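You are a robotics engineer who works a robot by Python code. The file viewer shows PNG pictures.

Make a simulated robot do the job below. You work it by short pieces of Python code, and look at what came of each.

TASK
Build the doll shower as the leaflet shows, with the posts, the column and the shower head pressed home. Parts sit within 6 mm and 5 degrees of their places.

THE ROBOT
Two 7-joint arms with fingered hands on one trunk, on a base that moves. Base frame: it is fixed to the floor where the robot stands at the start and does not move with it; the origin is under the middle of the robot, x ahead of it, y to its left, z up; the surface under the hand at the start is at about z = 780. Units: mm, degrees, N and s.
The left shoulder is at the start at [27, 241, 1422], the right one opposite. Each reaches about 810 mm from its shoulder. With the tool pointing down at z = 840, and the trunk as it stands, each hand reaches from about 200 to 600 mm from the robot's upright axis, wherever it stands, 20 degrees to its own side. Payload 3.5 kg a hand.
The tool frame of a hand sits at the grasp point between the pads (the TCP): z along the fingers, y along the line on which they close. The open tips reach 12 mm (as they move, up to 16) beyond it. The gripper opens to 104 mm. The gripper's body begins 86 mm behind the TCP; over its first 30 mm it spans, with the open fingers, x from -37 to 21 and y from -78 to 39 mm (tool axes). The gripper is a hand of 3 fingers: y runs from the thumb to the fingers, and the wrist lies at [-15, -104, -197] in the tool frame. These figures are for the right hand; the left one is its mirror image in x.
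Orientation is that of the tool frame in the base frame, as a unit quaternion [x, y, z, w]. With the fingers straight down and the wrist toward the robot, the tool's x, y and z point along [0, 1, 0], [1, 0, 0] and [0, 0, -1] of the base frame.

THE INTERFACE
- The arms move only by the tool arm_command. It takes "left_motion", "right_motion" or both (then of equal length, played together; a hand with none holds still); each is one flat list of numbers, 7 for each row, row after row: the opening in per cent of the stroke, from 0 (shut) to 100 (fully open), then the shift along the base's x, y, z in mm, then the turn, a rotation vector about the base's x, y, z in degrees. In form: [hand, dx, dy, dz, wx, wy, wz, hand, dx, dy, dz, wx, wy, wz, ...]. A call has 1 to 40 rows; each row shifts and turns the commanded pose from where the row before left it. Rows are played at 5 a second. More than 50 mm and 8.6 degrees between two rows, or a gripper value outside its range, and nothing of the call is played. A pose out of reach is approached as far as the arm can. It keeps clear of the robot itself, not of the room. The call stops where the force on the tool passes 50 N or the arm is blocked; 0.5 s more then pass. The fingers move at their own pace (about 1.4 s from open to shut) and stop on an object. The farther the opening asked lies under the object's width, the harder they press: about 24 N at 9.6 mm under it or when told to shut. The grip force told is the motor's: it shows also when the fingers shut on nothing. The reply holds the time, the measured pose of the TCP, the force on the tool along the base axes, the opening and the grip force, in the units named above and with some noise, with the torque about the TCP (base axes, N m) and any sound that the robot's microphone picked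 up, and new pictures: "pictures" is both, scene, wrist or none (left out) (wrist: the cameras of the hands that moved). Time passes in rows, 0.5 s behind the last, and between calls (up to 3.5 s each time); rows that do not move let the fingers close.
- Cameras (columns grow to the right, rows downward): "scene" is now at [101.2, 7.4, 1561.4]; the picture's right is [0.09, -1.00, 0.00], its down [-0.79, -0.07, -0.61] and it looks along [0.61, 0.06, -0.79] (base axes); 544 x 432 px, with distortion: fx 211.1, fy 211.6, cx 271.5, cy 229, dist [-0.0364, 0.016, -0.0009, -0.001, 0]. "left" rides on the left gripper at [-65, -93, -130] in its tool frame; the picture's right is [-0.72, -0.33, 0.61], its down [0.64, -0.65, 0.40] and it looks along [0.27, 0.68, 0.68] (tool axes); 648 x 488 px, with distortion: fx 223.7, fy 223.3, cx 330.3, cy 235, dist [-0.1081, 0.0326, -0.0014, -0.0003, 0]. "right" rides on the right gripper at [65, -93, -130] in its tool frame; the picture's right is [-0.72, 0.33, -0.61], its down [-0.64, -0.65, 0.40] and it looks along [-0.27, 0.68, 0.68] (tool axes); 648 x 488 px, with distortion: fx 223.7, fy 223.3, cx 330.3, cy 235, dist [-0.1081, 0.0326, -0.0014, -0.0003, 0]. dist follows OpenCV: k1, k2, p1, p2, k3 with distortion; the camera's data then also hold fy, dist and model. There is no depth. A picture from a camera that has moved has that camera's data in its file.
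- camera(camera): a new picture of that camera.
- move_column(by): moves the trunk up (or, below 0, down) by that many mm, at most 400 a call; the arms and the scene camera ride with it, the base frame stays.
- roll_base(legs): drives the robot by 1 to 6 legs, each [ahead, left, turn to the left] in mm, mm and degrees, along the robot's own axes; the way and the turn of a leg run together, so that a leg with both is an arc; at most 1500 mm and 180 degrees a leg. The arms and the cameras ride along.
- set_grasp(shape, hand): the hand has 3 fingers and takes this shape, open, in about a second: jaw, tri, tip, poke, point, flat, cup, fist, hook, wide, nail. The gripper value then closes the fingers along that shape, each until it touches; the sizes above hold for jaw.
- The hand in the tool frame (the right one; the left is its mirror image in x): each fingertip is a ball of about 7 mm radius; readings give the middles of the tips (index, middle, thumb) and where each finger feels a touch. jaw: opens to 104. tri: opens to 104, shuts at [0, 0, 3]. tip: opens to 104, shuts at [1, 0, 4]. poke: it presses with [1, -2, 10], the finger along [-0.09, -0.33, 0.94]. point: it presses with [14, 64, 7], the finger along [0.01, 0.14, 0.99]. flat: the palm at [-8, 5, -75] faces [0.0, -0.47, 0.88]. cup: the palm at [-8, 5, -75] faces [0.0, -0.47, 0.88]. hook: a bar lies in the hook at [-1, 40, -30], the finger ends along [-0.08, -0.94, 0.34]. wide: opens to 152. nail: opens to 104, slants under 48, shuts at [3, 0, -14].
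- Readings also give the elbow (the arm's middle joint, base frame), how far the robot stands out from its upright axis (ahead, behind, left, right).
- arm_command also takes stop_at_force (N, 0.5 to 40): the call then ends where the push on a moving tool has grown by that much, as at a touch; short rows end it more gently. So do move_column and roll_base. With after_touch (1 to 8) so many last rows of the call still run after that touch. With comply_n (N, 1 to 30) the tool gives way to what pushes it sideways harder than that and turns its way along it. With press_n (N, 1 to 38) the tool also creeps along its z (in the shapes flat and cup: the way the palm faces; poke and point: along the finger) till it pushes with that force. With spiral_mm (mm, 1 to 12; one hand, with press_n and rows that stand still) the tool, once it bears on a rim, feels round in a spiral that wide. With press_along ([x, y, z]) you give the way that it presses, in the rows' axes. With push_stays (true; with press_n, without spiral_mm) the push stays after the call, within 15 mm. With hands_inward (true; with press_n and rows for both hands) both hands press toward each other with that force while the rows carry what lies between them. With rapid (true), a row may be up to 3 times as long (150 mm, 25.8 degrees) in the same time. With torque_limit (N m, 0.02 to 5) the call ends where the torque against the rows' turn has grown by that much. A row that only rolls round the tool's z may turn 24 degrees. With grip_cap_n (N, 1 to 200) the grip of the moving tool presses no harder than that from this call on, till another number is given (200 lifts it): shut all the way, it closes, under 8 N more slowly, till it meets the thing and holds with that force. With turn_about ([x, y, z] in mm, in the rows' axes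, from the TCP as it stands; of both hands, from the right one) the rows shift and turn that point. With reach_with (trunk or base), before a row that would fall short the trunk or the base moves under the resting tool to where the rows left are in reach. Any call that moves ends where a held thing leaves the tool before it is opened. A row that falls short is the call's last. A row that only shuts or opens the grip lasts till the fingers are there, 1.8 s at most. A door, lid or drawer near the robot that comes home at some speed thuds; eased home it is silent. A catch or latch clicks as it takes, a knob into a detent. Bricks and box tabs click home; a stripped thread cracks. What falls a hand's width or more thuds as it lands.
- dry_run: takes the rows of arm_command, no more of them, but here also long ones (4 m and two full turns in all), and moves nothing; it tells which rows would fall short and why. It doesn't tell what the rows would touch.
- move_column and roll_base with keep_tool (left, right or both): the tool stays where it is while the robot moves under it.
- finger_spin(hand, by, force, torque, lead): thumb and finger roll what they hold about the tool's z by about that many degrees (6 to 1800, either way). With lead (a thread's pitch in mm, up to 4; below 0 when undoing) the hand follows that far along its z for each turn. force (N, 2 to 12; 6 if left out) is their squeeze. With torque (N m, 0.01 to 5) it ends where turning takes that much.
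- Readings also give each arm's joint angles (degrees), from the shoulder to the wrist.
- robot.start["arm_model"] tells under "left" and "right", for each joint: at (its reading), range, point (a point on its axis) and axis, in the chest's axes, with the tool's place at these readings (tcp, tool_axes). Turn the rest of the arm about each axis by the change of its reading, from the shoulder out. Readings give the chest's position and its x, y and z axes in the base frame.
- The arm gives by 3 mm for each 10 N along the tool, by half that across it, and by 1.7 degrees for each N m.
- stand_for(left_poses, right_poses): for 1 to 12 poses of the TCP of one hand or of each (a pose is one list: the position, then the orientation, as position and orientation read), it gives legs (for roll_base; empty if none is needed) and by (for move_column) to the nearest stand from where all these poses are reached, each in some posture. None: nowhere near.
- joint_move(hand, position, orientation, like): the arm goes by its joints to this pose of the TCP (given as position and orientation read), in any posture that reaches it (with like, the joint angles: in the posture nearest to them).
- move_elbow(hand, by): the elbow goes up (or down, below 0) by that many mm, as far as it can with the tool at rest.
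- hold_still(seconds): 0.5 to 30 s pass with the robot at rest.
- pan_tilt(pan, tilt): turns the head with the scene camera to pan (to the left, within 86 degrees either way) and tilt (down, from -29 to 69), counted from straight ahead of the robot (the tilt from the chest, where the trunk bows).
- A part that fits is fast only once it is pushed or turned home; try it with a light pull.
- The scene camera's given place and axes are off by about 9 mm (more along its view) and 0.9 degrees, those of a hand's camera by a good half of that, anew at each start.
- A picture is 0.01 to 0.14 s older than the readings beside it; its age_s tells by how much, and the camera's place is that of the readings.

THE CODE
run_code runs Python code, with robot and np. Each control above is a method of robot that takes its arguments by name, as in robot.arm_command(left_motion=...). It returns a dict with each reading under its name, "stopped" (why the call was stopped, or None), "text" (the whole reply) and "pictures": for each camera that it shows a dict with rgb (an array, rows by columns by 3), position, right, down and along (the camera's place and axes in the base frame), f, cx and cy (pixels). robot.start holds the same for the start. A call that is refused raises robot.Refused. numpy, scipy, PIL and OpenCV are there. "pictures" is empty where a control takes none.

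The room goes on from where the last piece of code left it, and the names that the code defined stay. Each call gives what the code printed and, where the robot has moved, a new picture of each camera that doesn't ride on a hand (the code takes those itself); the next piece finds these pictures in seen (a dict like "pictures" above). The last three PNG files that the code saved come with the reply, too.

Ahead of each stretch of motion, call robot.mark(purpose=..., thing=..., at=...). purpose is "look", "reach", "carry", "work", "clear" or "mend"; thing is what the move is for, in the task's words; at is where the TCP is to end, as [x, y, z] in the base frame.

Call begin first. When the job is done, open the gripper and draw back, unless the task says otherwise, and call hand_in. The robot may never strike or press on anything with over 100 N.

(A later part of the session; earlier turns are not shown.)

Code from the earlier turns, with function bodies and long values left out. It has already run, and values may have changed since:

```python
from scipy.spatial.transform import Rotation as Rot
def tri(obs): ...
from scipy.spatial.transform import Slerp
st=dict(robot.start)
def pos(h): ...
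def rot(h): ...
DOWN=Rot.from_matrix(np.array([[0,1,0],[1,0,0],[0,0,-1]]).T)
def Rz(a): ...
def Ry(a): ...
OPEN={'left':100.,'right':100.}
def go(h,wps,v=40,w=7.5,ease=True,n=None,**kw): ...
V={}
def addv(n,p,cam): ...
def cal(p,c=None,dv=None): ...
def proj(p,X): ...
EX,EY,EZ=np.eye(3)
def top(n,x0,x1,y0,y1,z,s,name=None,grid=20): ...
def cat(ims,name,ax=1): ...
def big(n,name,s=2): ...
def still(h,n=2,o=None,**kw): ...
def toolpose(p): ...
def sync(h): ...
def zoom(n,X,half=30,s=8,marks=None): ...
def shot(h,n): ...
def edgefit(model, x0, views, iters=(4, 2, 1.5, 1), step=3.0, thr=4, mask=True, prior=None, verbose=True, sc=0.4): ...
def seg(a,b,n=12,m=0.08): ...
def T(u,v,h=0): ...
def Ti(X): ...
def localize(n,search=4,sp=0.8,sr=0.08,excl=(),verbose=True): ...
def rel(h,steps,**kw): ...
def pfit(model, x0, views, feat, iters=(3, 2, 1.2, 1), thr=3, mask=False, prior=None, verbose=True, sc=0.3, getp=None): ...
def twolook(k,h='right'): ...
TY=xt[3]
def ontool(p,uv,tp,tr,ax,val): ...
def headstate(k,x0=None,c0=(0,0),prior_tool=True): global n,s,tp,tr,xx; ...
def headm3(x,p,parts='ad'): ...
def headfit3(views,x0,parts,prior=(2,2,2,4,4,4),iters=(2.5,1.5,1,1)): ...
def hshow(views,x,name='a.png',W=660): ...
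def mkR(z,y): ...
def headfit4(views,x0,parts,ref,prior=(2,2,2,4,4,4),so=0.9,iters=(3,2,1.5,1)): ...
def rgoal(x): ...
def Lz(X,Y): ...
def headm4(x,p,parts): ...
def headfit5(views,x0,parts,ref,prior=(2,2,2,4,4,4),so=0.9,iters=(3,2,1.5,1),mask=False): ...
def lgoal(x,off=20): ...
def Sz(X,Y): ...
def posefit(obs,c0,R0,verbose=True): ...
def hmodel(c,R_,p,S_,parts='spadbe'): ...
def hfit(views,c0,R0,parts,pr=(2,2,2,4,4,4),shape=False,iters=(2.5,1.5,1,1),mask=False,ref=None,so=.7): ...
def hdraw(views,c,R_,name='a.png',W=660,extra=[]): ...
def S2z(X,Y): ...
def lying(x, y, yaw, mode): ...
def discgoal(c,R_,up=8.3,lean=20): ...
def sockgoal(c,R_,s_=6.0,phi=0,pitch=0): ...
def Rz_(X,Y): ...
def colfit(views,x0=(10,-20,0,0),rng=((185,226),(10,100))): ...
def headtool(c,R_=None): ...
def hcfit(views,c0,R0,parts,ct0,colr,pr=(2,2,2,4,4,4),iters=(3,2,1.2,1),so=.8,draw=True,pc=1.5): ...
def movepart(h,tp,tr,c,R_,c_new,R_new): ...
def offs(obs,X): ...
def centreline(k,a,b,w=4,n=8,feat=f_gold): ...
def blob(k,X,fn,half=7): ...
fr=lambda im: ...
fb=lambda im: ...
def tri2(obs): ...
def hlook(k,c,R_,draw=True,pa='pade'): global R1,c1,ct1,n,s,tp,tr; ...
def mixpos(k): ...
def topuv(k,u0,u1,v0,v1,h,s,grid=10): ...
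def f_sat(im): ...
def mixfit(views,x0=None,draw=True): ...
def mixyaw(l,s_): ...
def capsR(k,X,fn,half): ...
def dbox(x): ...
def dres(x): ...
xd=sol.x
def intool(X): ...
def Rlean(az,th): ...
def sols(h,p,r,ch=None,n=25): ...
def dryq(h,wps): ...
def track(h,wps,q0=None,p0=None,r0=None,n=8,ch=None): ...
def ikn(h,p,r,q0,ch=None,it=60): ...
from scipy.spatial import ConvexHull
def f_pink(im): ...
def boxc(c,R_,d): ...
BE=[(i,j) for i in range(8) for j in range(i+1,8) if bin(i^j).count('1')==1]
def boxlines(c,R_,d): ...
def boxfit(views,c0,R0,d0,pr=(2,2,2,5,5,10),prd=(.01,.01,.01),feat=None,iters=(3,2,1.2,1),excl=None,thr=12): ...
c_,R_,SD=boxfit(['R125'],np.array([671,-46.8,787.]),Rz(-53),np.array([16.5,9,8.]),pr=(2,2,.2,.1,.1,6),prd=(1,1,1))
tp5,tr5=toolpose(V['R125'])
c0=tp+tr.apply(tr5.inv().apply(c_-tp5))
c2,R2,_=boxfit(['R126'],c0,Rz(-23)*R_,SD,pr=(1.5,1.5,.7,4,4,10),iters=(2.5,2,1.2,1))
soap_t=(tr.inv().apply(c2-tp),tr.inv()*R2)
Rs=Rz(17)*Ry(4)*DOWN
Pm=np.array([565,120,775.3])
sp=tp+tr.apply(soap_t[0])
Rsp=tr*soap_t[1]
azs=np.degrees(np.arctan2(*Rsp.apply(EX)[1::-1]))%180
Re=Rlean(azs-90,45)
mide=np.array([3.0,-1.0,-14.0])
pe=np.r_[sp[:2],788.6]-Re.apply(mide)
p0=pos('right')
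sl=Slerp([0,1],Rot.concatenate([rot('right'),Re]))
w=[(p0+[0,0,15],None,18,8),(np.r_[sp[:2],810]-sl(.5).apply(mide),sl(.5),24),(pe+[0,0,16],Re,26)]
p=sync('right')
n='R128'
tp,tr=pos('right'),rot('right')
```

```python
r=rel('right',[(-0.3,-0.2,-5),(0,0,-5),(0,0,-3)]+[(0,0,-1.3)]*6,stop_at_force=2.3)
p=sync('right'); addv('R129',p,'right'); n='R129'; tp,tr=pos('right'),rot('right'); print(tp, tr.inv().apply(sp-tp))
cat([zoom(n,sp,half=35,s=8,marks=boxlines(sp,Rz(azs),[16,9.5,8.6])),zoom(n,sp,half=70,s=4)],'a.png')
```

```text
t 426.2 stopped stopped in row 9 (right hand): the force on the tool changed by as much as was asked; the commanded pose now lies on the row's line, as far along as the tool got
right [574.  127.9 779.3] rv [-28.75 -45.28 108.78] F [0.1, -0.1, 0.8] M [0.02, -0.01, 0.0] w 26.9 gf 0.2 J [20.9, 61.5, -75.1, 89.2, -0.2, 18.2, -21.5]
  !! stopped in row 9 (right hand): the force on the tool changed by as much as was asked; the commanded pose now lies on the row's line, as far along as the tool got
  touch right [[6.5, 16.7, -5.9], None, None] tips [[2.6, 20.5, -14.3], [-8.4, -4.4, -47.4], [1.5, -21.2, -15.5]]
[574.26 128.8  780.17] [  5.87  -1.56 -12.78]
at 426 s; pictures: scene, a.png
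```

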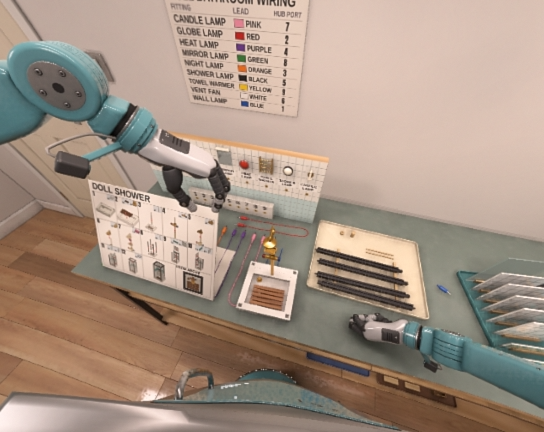

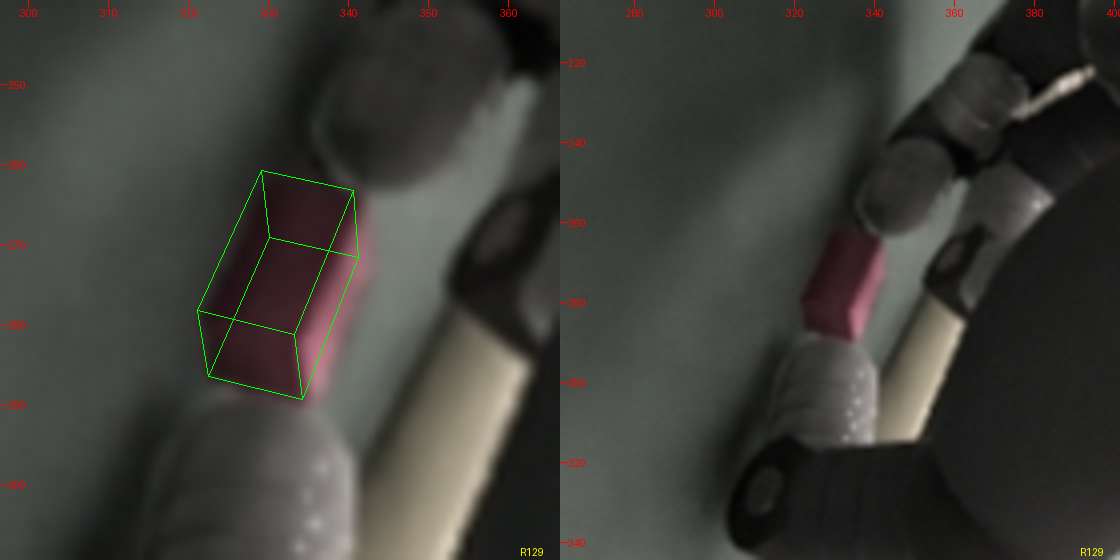

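```python
robot.mark(purpose='carry',thing='soap',at=list(map(float,T(45,2,177))))
r=still('right',3,o=0,grip_cap_n=5,press_n=2,press_along=[0,0,-1])
r=rel('right',[(0,0,5)]*3)
p=sync('right'); addv('R130',p,'right'); n='R130'; tp,tr=pos('right'),rot('right'); print(tp)
c0=tp+tr.apply([5.2,-1.5,-13.5])
cat([zoom('R129',[332,275],half=30,s=10),zoom(n,[332,275],half=30,s=10,marks=boxlines(c0,Rz(azs),[16,9.5,8.6]))],'a.png')
```

```text
t 427.7 stopped None
right [574.1 127.5 779.4] rv [-28.75 -45.28 108.78] F [-0.3, 0.3, 0.9] M [-0.02, 0.02, 0.04] w 15.4 gf 2.8 J [20.9, 61.6, -75.1, 89.2, -0.2, 18.2, -21.4]
  touch right [[3.5, 8.8, -12.7], None, [3.2, -8.9, -15.2]] tips [[2.8, 14.4, -14.1], [-7.9, -3.5, -53.2], [2.4, -15.1, -16.0]]
t 428.7 stopped None
right [574.4 127.3 794.9] rv [-28.84 -45.37 108.75] F [-0.4, -0.2, -0.1] M [-0.02, -0.01, 0.01] w 14.3 gf 3.0 J [21.8, 63.9, -75.5, 92.9, -0.3, 16.7, -20.3]
  touch right [[2.2, 9.1, -14.3], None, [2.9, -8.7, -14.6]] tips [[2.8, 14.4, -14.1], [-8.4, -4.5, -54.3], [2.6, -15.4, -16.1]]
[574.07 129.51 794.24]
at 429 s; pictures: scene, a.png
```

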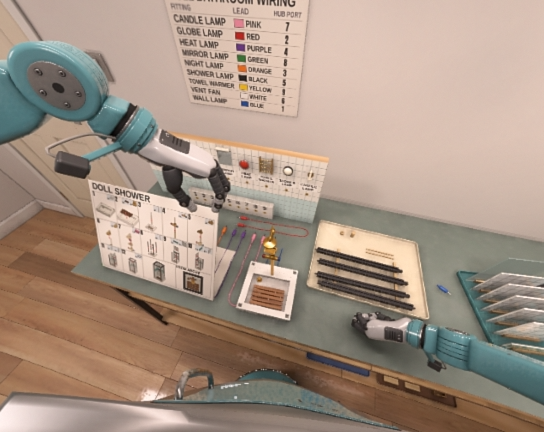

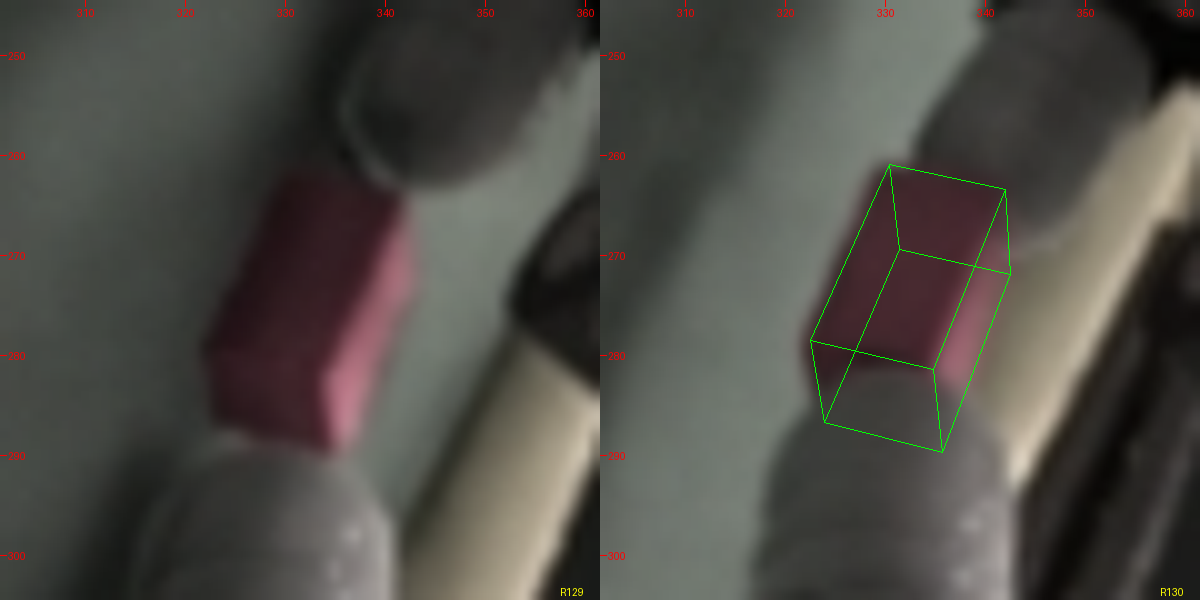

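```python
c2,R2,_=boxfit(['R130'],c0,Rz(azs),np.array([17.1,10.6,9.8]),pr=(1,1,1,4,4,4),iters=(2.5,2,1.2,1))
soap_t=(np.array([5.6,-0.6,-13.3]),tr.inv()*Rz(azs)); print(tr.inv().apply(c2-tp),(tr.inv()*R2).as_matrix(),soap_t[1].as_matrix())
fd=dbox(xd)[0]; tgt=fd(-14.8+0.5,-2,8); print(Ti(tgt))
Rp=Rlean(xd[3],64); Ud=Rz(xd[3]).apply(EX)
pf=tgt+[0,0,4.7]-Rp.apply(soap_t[0]); print(Ti(pf),Ti(pf+Rp.apply([2.6,0,-15])))
sl=Slerp([0,1],Rot.concatenate([tr,Rp]))
w=[(tp+[0,10,50],sl(.15),None,25),(T(-5,-110,150),sl(.7)),(pf-Ud*45+[0,-15,5],Rp,None,30),(pf-Ud*20+[0,0,3],Rp,None,15)]
print(dryq('right',w))
r=go('right',w,v=38,w=6)
n,s,tp,tr=twolook(131,'right'); shot('left','L131'); localize('L131')
c0=tp+tr.apply(soap_t[0]); mk=boxlines(c0,tr*soap_t[1],[16,9.5,8.6])+dbox(xd)[1]
cat([zoom(n,T(25,0,180),half=45,s=7,marks=mk),zoom('L131',T(10,0,200),half=45,s=7,marks=mk),zoom(s,T(10,0,200),half=30,s=10,marks=mk)],'a.png'); big(n,'b.png',1.5)
```

```text
fit [563.29 122.88 799.79  -7.17   1.52  -1.31  17.1   10.6    9.8 ] sd [0.42 0.83 0.25 0.59 0.85 3.06 0.01 0.01 0.01] n 43 med 0.16
[  4.94  -1.32 -12.84] [[ 0.05  0.65 -0.76]
 [ 1.    0.03  0.09]
 [ 0.08 -0.76 -0.64]] [[-0.01  0.7  -0.71]
 [ 1.    0.   -0.01]
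 [-0.   -0.71 -0.7 ]]
[ 33.87   3.02 172.66]
[ 48.23   1.68 176.57] [ 33.74   3.64 180.81]
every row is in reach
t 431.3 stopped stopped in row 12 (right hand): the held thing left the tool; the commanded pose is now the measured one
right [559.  361.2 968.5] rv [-47.14 -48.84  82.62] F [-0.1, 0.5, 0.2] M [0.02, 0.02, 0.03] w 4.3 gf 0.1 J [2.2, 21.1, -50.9, 126.0, -22.4, -49.2, -35.6]
  !! heard: thud
  !! stopped in row 12 (right hand): the held thing left the tool; the commanded pose is now the measured one
loc R131 188 med 0.21 [-0.57  0.05 -0.64 -0.06  0.02  0.14] sd [0.18 0.11 0.07]
loc S231 368 med 0.1 [ 0.84  0.02  0.06  0.01 -0.03  0.  ] sd [0.28 0.27 0.14]
loc L131 199 med 0.18 [ 0.99 -0.22  0.86 -0.07  0.02  0.04] sd [0.21 0.24 0.13]
at 431 s; pictures: scene, a.png, b.png
```

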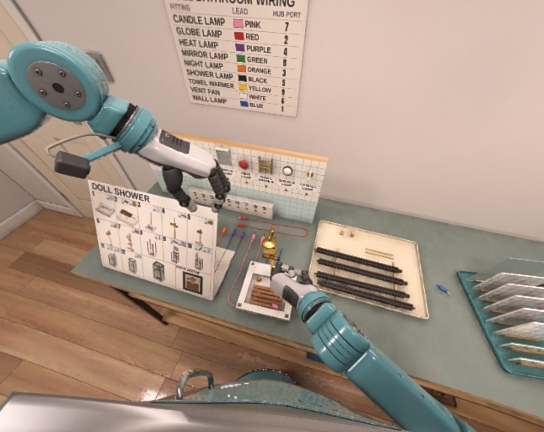

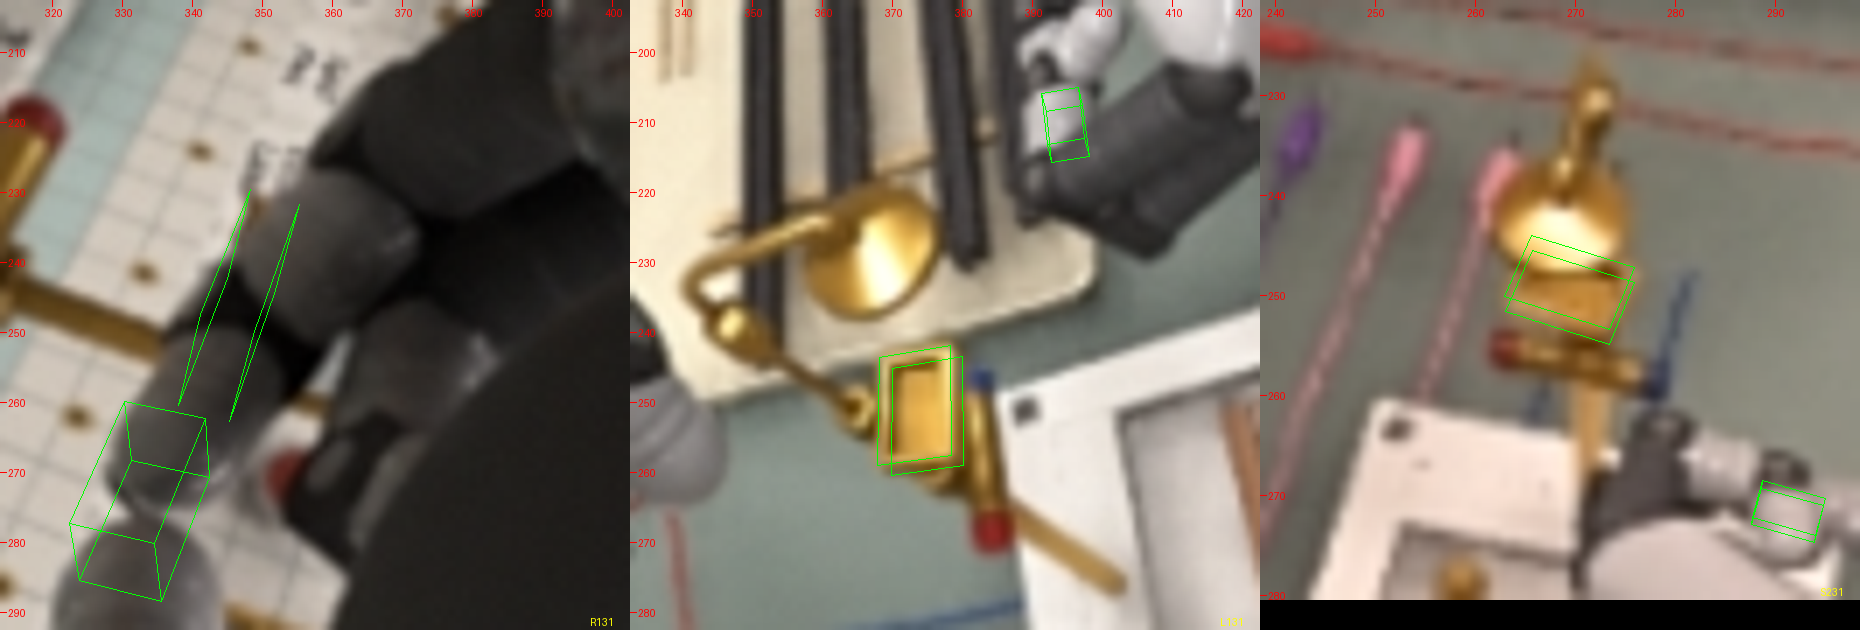

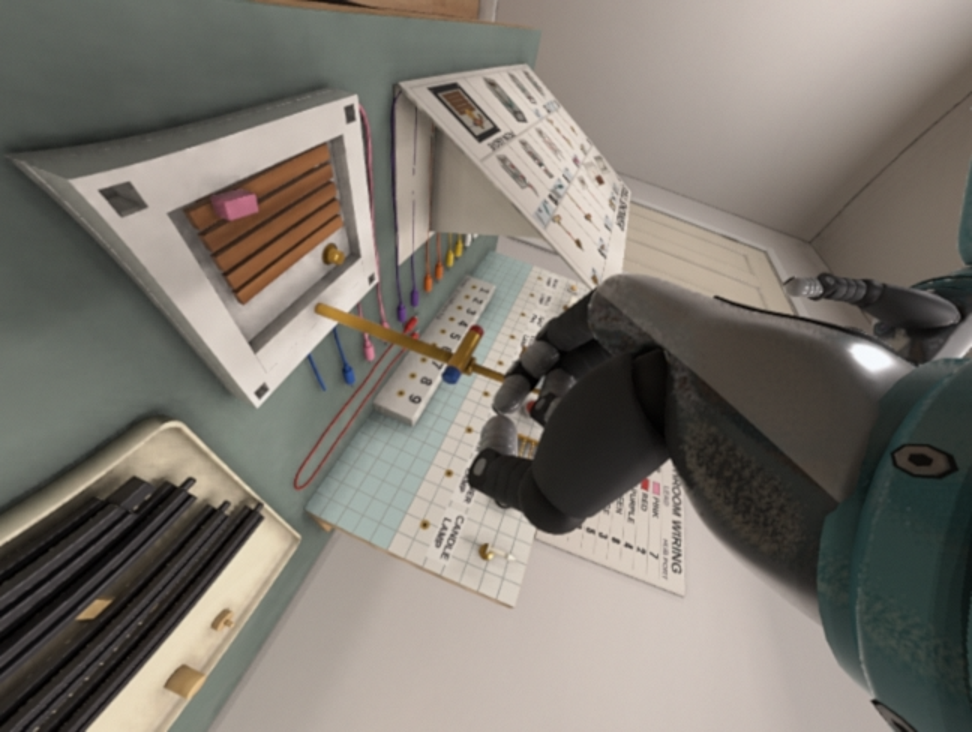

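```python
robot.mark(purpose='mend',thing='soap',at=list(map(float,T(-30,-25,0))))
X,e=tri([(cal('R131'),157,137),(cal('S231'),274.5,305)]); print(Ti(X),e)
cat([zoom('R131',X,half=45,s=7),zoom('L131',X,half=35,s=9),zoom('S231',X,half=25,s=12)],'a.png')
cat([topuv(k,-90,90,-90,90,0,3.3,grid=20) for k in ['R131','L131','S231']],'b.png')
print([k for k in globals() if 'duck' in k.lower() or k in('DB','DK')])
```

```text
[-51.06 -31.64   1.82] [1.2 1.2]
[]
at 431 s; pictures: a.png, b.png
```

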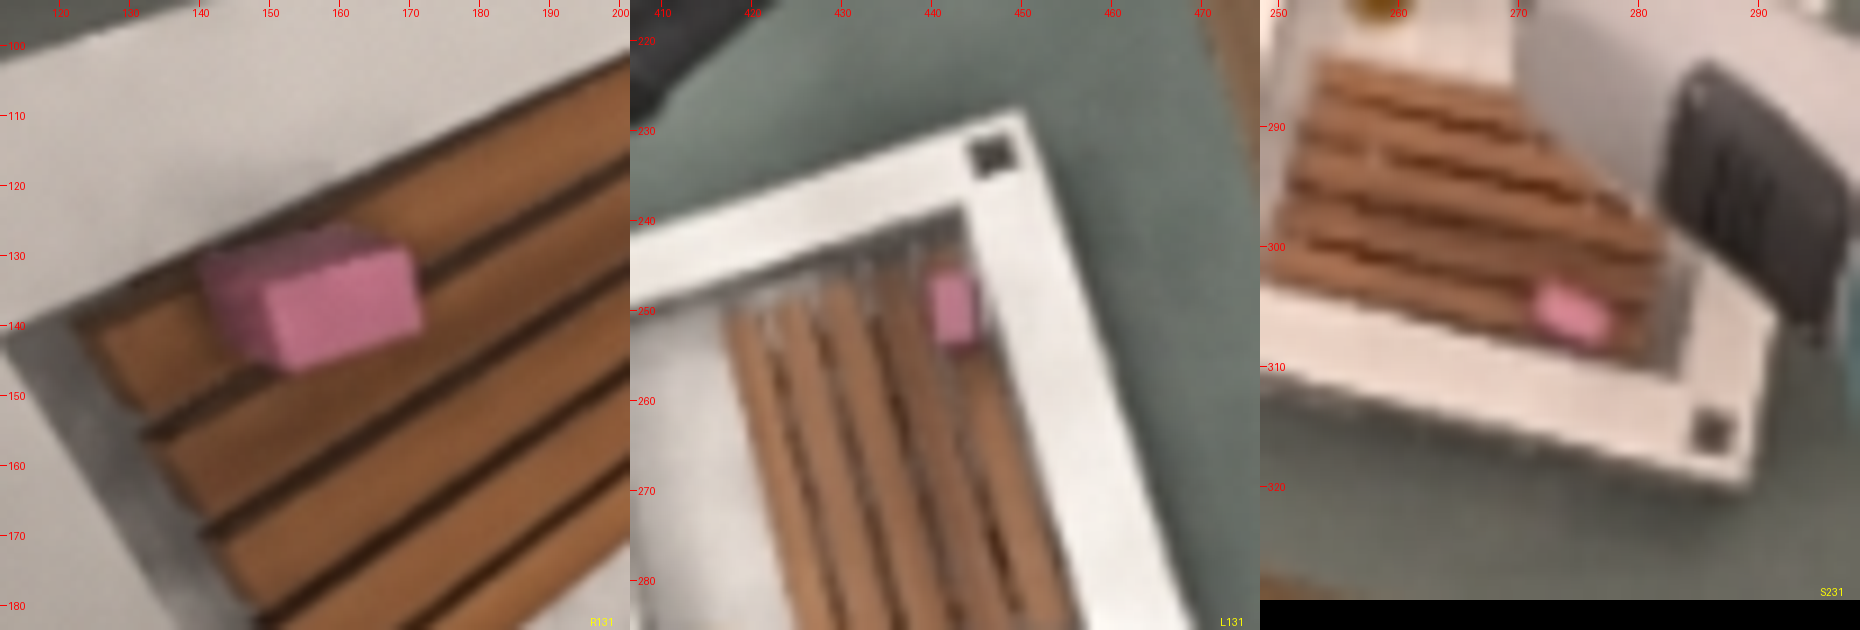

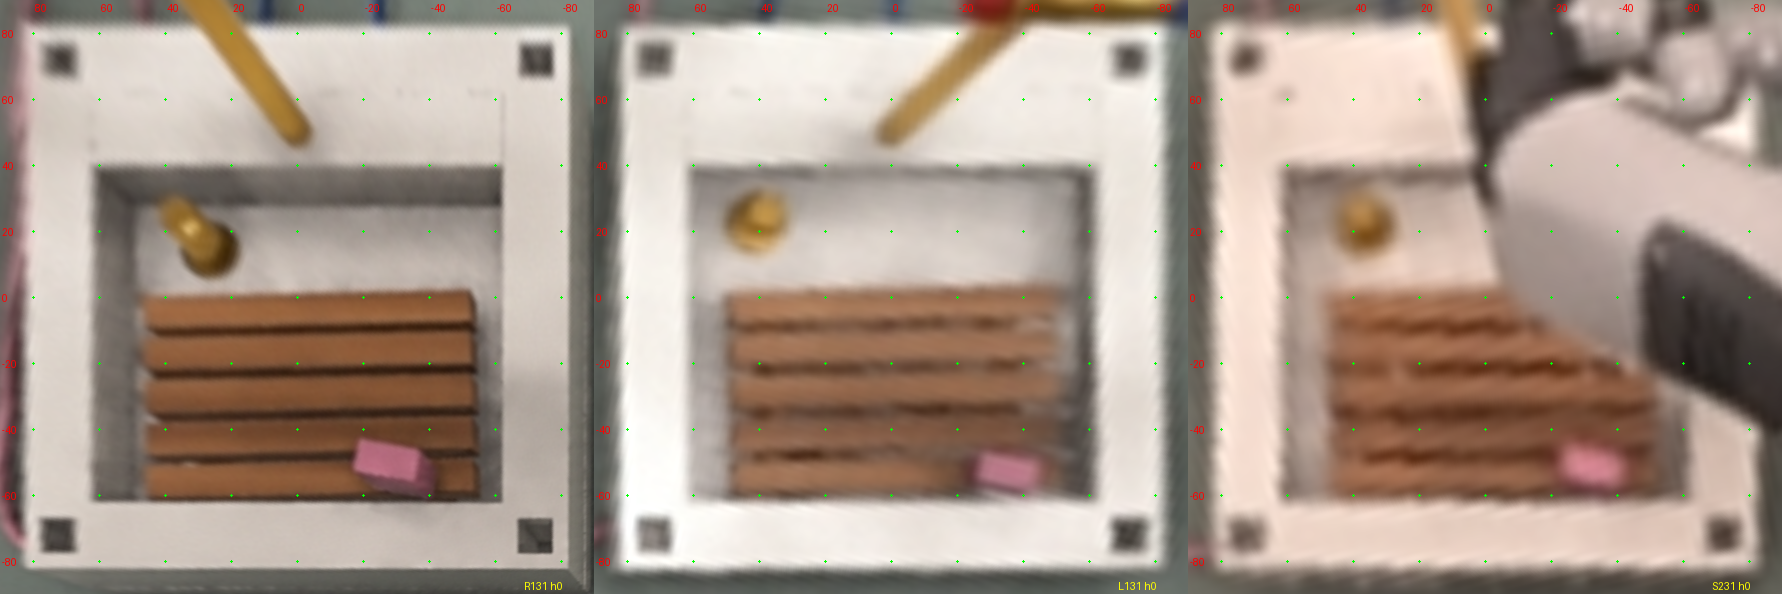

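```python
def boxedge(views,c0,R0,d0,pr=(2,2,2,.1,.1,10),prd=(2,2,2),iters=(2.5,1.5,1,1),skip={}):
    vis={}
    for k in views:
        dl=R0.inv().apply(cal(k)['position']-c0); f=[(ax,1 if dl[ax]>0 else 0) for ax in range(3)]
        vis[k]=[(i,j) for i,j in BE if any(((i>>(2-ax))&1)==s_ and ((j>>(2-ax))&1)==s_ for ax,s_ in f) and (i,j) not in skip.get(k,[])]
    ps={k:cal(k) for k in views}
    def md(x,p):
        k=[k for k in views if np.allclose(ps[k]['position'],p['position'])][0]
        C=boxc(x[:3],Rot.from_rotvec(np.radians(x[3:6]))*R0,x[6:9]); return [seg(C[i]+(C[j]-C[i])*.2,C[i]+(C[j]-C[i])*.8,8) for i,j in vis[k]]
    x=edgefit(md,np.r_[c0,0,0,0,d0],views,iters=iters,mask=False,prior=list(pr)+list(prd),thr=3)
    return x[:3],Rot.from_rotvec(np.radians(x[3:6]))*R0,x[6:9]
cs,Rs_,ds=boxedge(['R131','L131'],T(-53.3,-31.5,3.5),Rz(TY+79),np.array([16,9.5,9.]),iters=(3,2,1.5,1,1))
print(Ti(cs),np.degrees(np.arctan2(*Rs_.apply(EX)[1::-1]))-TY,ds)
a1=boxedge(['R128'],np.array([563.3,121.7,785.2]),Rz(azs),np.array([16,9.5,9.]),pr=(.7,.7,1,.1,.1,3))
a2=boxedge(['R122'],np.array([670.5,-45.2,787.3]),Rz(-53),np.array([16,9.5,9.]),pr=(1,1,.3,.1,.1,3))
a3=boxedge(['R125'],np.array([671.5,-46.7,787.3]),Rz(-52),np.array([16,9.5,9.]),pr=(1,1,.3,.1,.1,3))
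cat([zoom('R131',cs,half=24,s=10,marks=boxlines(cs,Rs_,ds)),zoom('R128',a1[0],half=24,s=10,marks=boxlines(*a1)),zoom('R122',a2[0],half=24,s=10,marks=boxlines(*a2)),zoom('R125',a3[0],half=24,s=10,marks=boxlines(*a3))],'a.png')
```

```text
fit [502.83 385.83 805.91   0.02   0.03   1.35  17.96   9.55   8.96] sd [0.14 0.17 0.26 0.14 0.14 0.85 0.18 0.14 0.25] n 108 med 0.16
[-54.19 -32.23   3.34] 80.34764636644383 [17.96  9.55  8.96]
fit [563.05 121.84 785.28   0.02  -0.01  -3.29  16.93   9.23   9.15] sd [0.46 0.83 0.35 0.13 0.13 1.17 0.29 0.27 0.14] n 67 med 0.09
fit [671.15 -45.33 787.34  -0.01  -0.01  -0.1   17.06   9.68   9.04] sd [0.31 0.09 0.4  0.13 0.13 1.14 0.24 0.2  0.31] n 60 med 0.11
fit [671.21 -46.43 787.28  -0.02   0.01   0.51  18.13   9.85   8.55] sd [0.29 0.19 0.39 0.14 0.13 0.59 0.22 0.14 0.27] n 64 med 0.14
at 431 s; pictures: a.png
```

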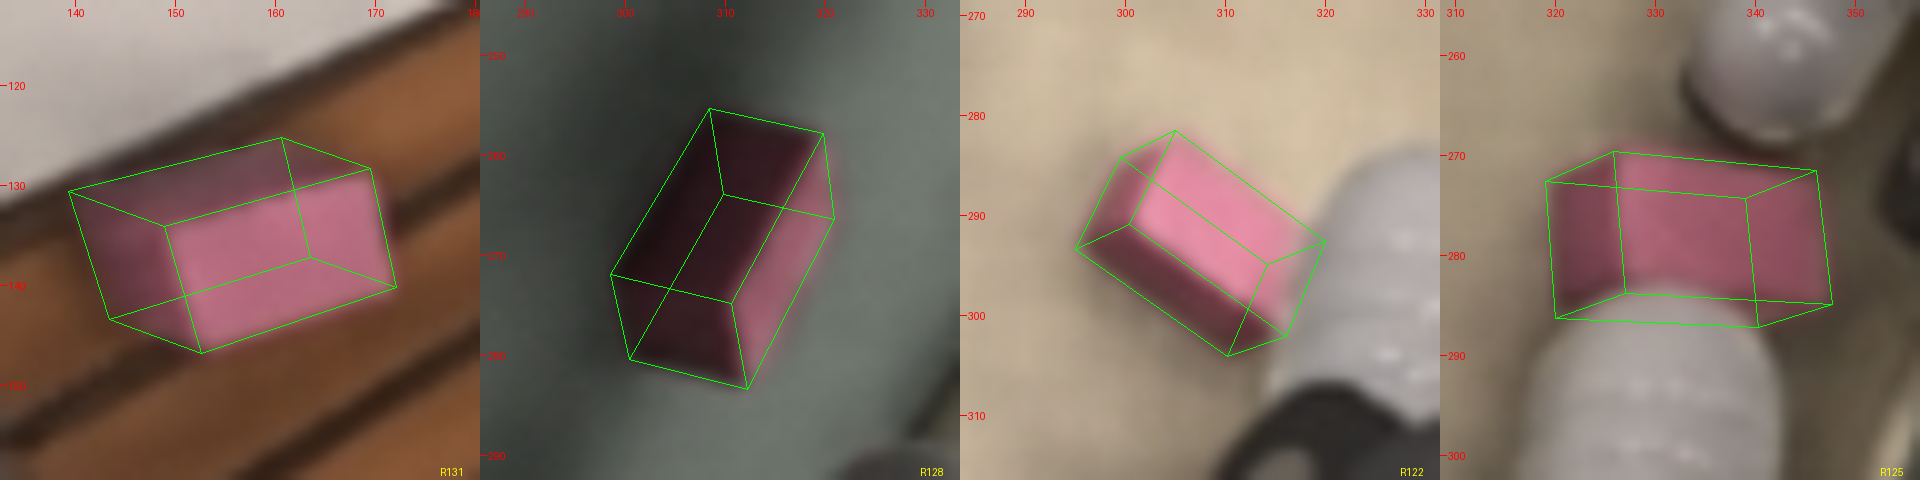

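```python
sp=cs.copy(); azs=np.degrees(np.arctan2(*Rs_.apply(EX)[1::-1])); SD=np.array([17.4,9.6,8.9]); print(sp,azs)
Re=Rlean(azs-90,32); fw=Rz(azs-90).apply(EX); mide=np.array([2.6,-0.6,-14.6])
pe=np.r_[sp[:2],801.5+8.3]-fw*2.6-Re.apply(mide); print(pe)
robot.mark(purpose='mend',thing='soap',at=list(map(float,pe)))
w=[(pe+[0,0,60],Re,27),(pe+[0,0,14],Re,27,20)]
print(dryq('right',w))
r=go('right',w,v=35,w=6.5)
n,s,tp,tr=twolook(132,'right')
cs2,Rs2,_=boxedge([n],sp,Rz(azs),SD,pr=(1,1,.2,.1,.1,3),prd=(.01,.01,.01)); print(cs2-sp, tp-pe)
cat([zoom(n,sp,half=35,s=8,marks=boxlines(sp,Rz(azs),SD)),zoom(n,sp,half=70,s=4)],'a.png')
```

```text
[502.83 385.83 805.91] 86.51855970780004
[510.2  385.98 798.8 ]
every row is in reach
t 433.3 stopped None
right [511.4 386.8 812.8] rv [-25.44 -24.36  84.09] F [-0.3, -0.1, -0.7] M [-0.03, -0.03, 0.01] w 27.7 gf 0.2 J [1.8, 12.6, -49.5, 102.6, -6.5, -45.8, -27.8]
loc R132 158 med 0.13 [-0.91  0.21  1.17 -0.02  0.13  0.15] sd [0.12 0.09 0.12]
loc S232 364 med 0.1 [ 0.31  0.    0.19 -0.   -0.02 -0.01] sd [0.29 0.27 0.14]
fit [502.56 386.05 806.42   0.03   0.01  -4.53  17.4    9.6    8.9 ] sd [0.85 0.57 0.55 0.15 0.13 0.86 0.01 0.01 0.01] n 58 med 0.23
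[-0.27  0.22  0.5 ] [ 0.37  2.46 13.11]
at 433 s; pictures: scene, a.png
```

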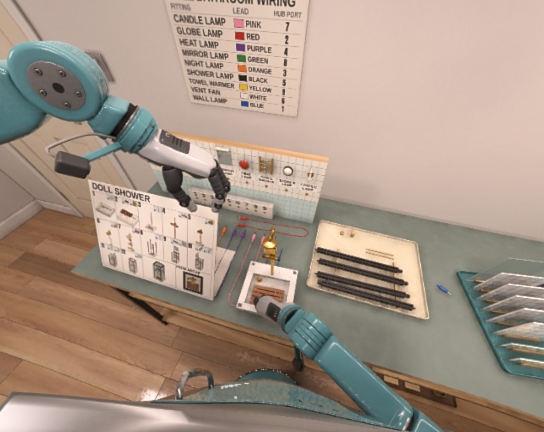

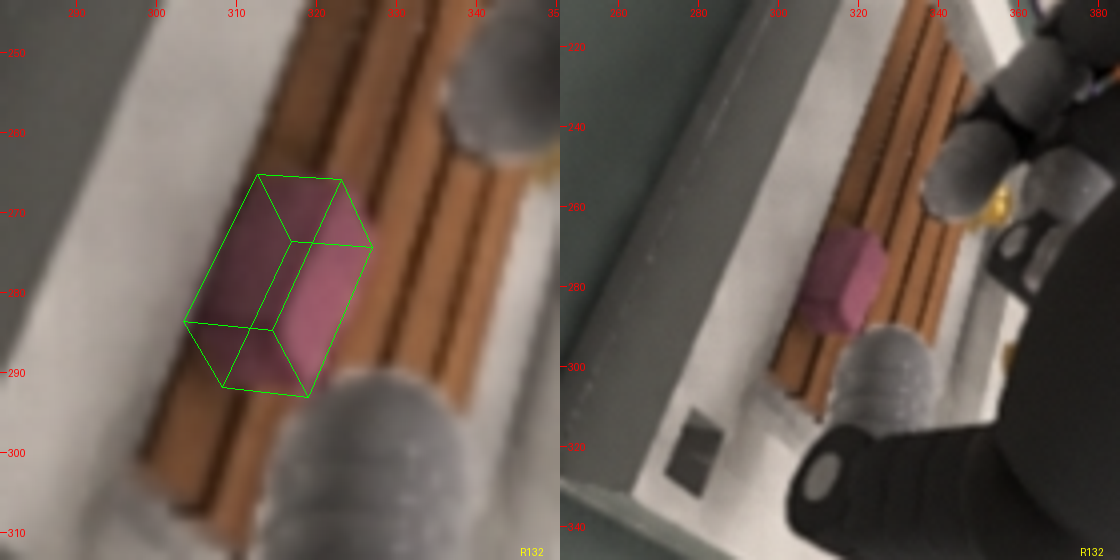

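```python
r=rel('right',[(-0.3,-1.1,-3.5,1,0,-1),(-0.3,-1.1,-3.5,1,0,-1),(0,0,-3)]+[(0,0,-1.2)]*6,stop_at_force=2.3,turn_about=list(map(float,tr.apply(mide))))
n,s,tp,tr=twolook(133,'right')
cs2,Rs2,_=boxedge([n],sp,Rz(azs-2),SD,pr=(1,1,.2,.1,.1,3),prd=(.01,.01,.01)); print(cs2-sp, tp-pe, tr.inv().apply(cs2-tp))
cat([zoom(n,sp,half=35,s=8,marks=boxlines(cs2,Rs2,SD)),zoom(n,sp,half=70,s=4)],'a.png')
```

```text
t 435.1 stopped stopped in row 7 (right hand): the force on the tool changed by as much as was asked; the commanded pose now lies on the row's line, as far along as the tool got
right [510.2 385.5 802.4] rv [-24.25 -24.97  82.17] F [-0.4, -0.4, 1.0] M [-0.03, -0.02, 0.01] w 27.7 gf 0.0 J [0.1, 12.1, -48.3, 100.4, -8.3, -41.6, -25.9]
  !! stopped in row 7 (right hand): the force on the tool changed by as much as was asked; the commanded pose now lies on the row's line, as far along as the tool got
  touch right [None, None, [7.3, -23.3, -8.3]] tips [[1.8, 20.4, -14.1], [-9.3, -4.4, -46.9], [1.5, -22.5, -13.6]]
loc R133 146 med 0.11 [-0.25 -0.17  0.5   0.    0.08  0.02] sd [0.14 0.13 0.18]
loc S233 364 med 0.1 [ 0.35  0.01  0.2   0.01 -0.02 -0.01] sd [0.29 0.27 0.14]
fit [499.75 384.   807.7    0.03   0.01   5.57  17.4    9.6    8.9 ] sd [0.98 0.66 0.56 0.14 0.14 1.04 0.01 0.01 0.01] n 52 med 0.24
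[-3.08 -1.83  1.78] [-0.66  0.43  2.25] [  4.54  -3.04 -10.77]
at 435 s; pictures: scene, a.png
```

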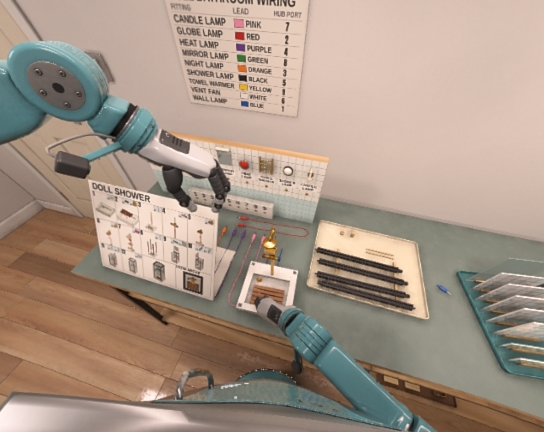

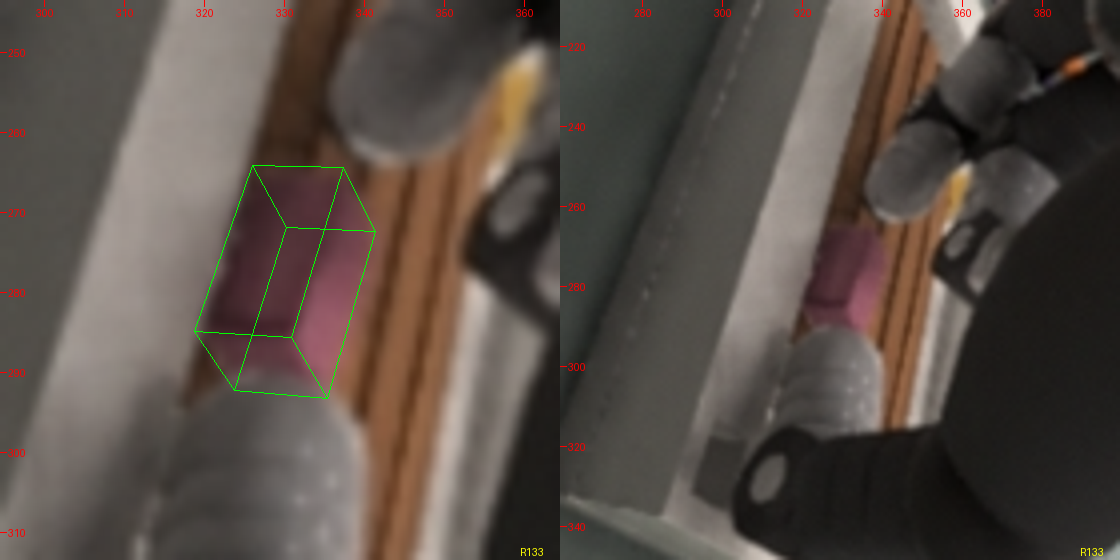

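```python
OPEN['right']=21.5
r=rel('right',[(1.5,-0.7,0.3,-1.5,0,0),(0,0,0)],turn_about=list(map(float,tr.apply(mide))))
r=rel('right',[(0,0,-0.9)]*4,stop_at_force=2.3)
n,s,tp,tr=twolook(134,'right')
print(tp-pe, tr.inv().apply(sp-tp))
cat([zoom(n,sp,half=35,s=8,marks=boxlines(sp,Rz(azs-2),SD)),zoom(n,sp,half=70,s=4)],'a.png')
```

```text
t 436.0 stopped None
right [511.6 383.1 801.4] rv [-25.27 -24.19  82.37] F [-0.8, 0.3, -0.2] M [0.03, -0.02, -0.02] w 24.0 gf 0.1 J [0.4, 11.9, -48.5, 100.5, -8.8, -43.3, -26.2]
t 437.3 stopped None
right [513.9 384.8 800.4] rv [-25.27 -24.19  82.37] F [0.9, -0.1, 2.7] M [0.0, 0.07, 0.01] w 21.4 gf 0.0 J [0.6, 11.7, -48.4, 99.9, -8.7, -42.8, -26.2]
  touch right [[6.6, 14.7, -6.0], None, [8.9, -19.1, -10.6]] tips [[3.7, 18.7, -13.3], [-9.7, -4.3, -46.8], [2.0, -19.6, -14.9]]
loc R134 138 med 0.13 [ 0.26  0.65  0.31 -0.04 -0.08  0.02] sd [0.14 0.14 0.18]
loc S234 364 med 0.1 [ 0.39  0.02  0.1   0.01 -0.02 -0.01] sd [0.29 0.27 0.14]
[ 1.69 -0.56  0.13] [  3.97  -0.31 -10.72]
at 437 s; pictures: scene, a.png
```

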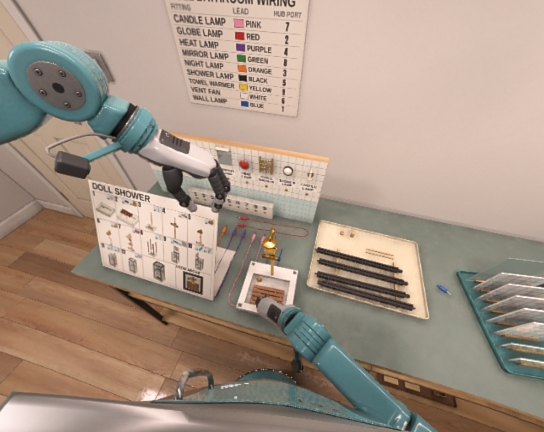

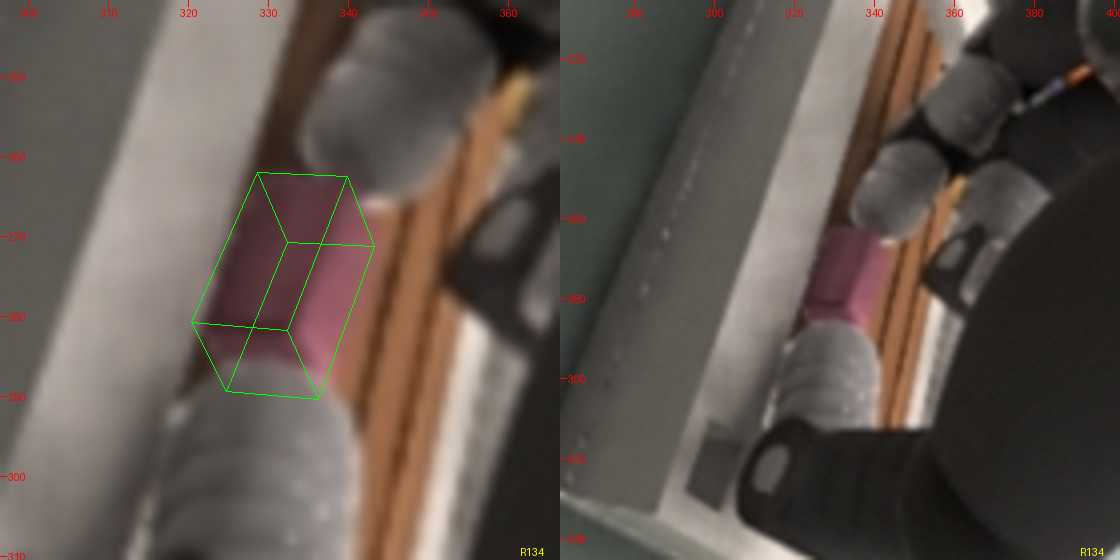

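```python
r=still('right',3,o=0,grip_cap_n=4,press_n=2.5,press_along=[0,0,-1])
r=rel('right',[(0,0,4)]*3)
addv('R135',sync('right'),'right'); t0=st['clock']
r=still('right',6)
addv('R136',sync('right'),'right'); tp,tr=pos('right'),rot('right')
cat([zoom(k,[332,275],half=28,s=10) for k in ('R134','R135','R136')],'a.png')
```

```text
t 438.6 stopped None
right [513.7 385.  799.9] rv [-25.28 -24.2   82.49] F [0.4, -0.3, 3.0] M [0.02, -0.01, -0.01] w 15.3 gf 4.5 J [0.6, 11.7, -48.5, 99.7, -8.7, -42.7, -26.2]
  touch right [[4.4, 9.1, -10.3], None, [3.5, -10.3, -15.0]] tips [[2.6, 14.0, -13.8], [-8.6, -3.8, -52.4], [1.1, -14.9, -15.5]]
t 439.5 stopped None
right [511.2 383.7 811.5] rv [-25.27 -24.19  82.37] F [0.1, 0.6, -0.2] M [-0.04, 0.03, 0.03] w 14.1 gf 3.3 J [0.5, 12.1, -48.5, 102.4, -8.2, -45.1, -26.5]
  touch right [[2.6, 8.4, -14.1], None, [2.2, -8.3, -14.6]] tips [[2.9, 14.8, -13.1], [-9.4, -3.1, -53.9], [1.1, -14.9, -15.5]]
t 440.8 stopped None
right [511.4 384.  811.7] rv [-25.27 -24.19  82.37] F [0.3, 0.0, 0.5] M [0.03, 0.04, 0.02] w 14.5 gf 2.6 J [0.5, 12.1, -48.5, 102.4, -8.3, -45.0, -26.5]
  touch right [[2.3, 8.5, -11.6], None, [3.0, -10.0, -14.6]] tips [[2.8, 14.1, -14.0], [-9.4, -3.1, -53.9], [1.8, -16.5, -13.9]]
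at 441 s; pictures: scene, a.png
```

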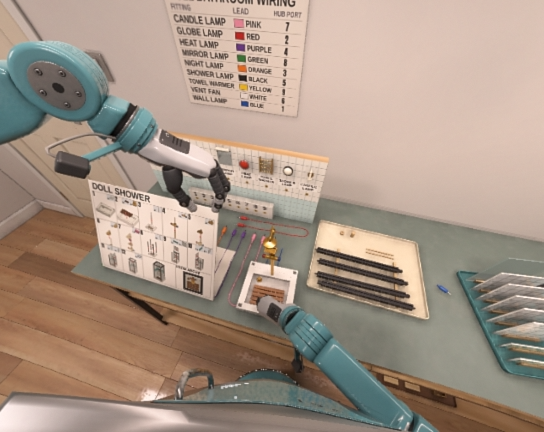

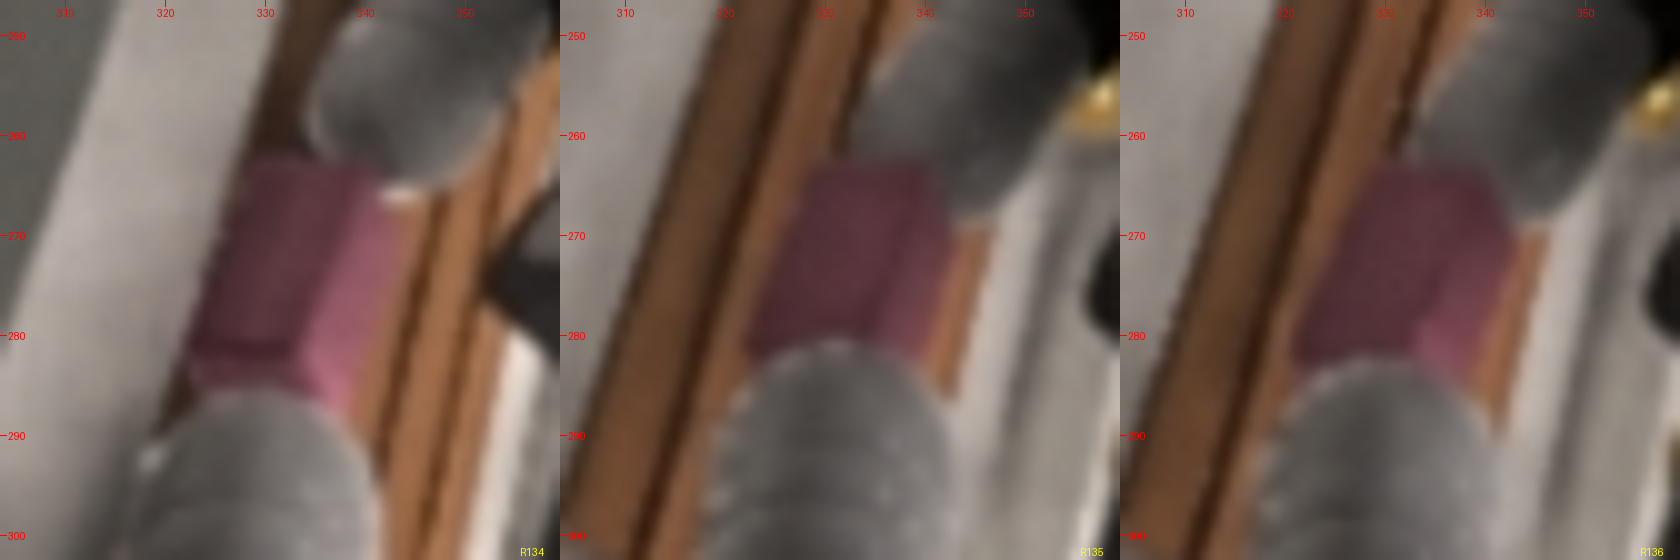

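```python
r=still('right',4,grip_cap_n=8)
addv('R137',sync('right'),'right')
r=still('right',5)
addv('R138',sync('right'),'right'); tp,tr=pos('right'),rot('right')
cat([zoom(k,[332,275],half=28,s=10) for k in ('R136','R137','R138')],'a.png')
```

```text
t 441.7 stopped None
right [511.4 384.  811.7] rv [-25.27 -24.19  82.37] F [0.7, 0.0, -0.1] M [0.05, 0.01, 0.0] w 14.5 gf 3.2 J [0.5, 12.1, -48.5, 102.4, -8.3, -45.0, -26.5]
  touch right [[2.7, 8.8, -12.8], None, [3.2, -9.2, -15.0]] tips [[2.8, 14.1, -14.0], [-9.4, -3.1, -53.9], [1.4, -15.4, -14.8]]
t 442.8 stopped None
right [511.4 383.9 811.6] rv [-25.27 -24.19  82.37] F [-0.4, -0.3, 0.1] M [0.02, -0.02, 0.0] w 14.5 gf 3.8 J [0.5, 12.1, -48.5, 102.4, -8.3, -45.0, -26.5]
  touch right [[1.8, 8.6, -13.0], None, [2.9, -8.9, -14.8]] tips [[2.8, 14.1, -14.0], [-9.4, -3.1, -53.9], [1.4, -15.4, -14.8]]
at 443 s; pictures: scene, a.png
```

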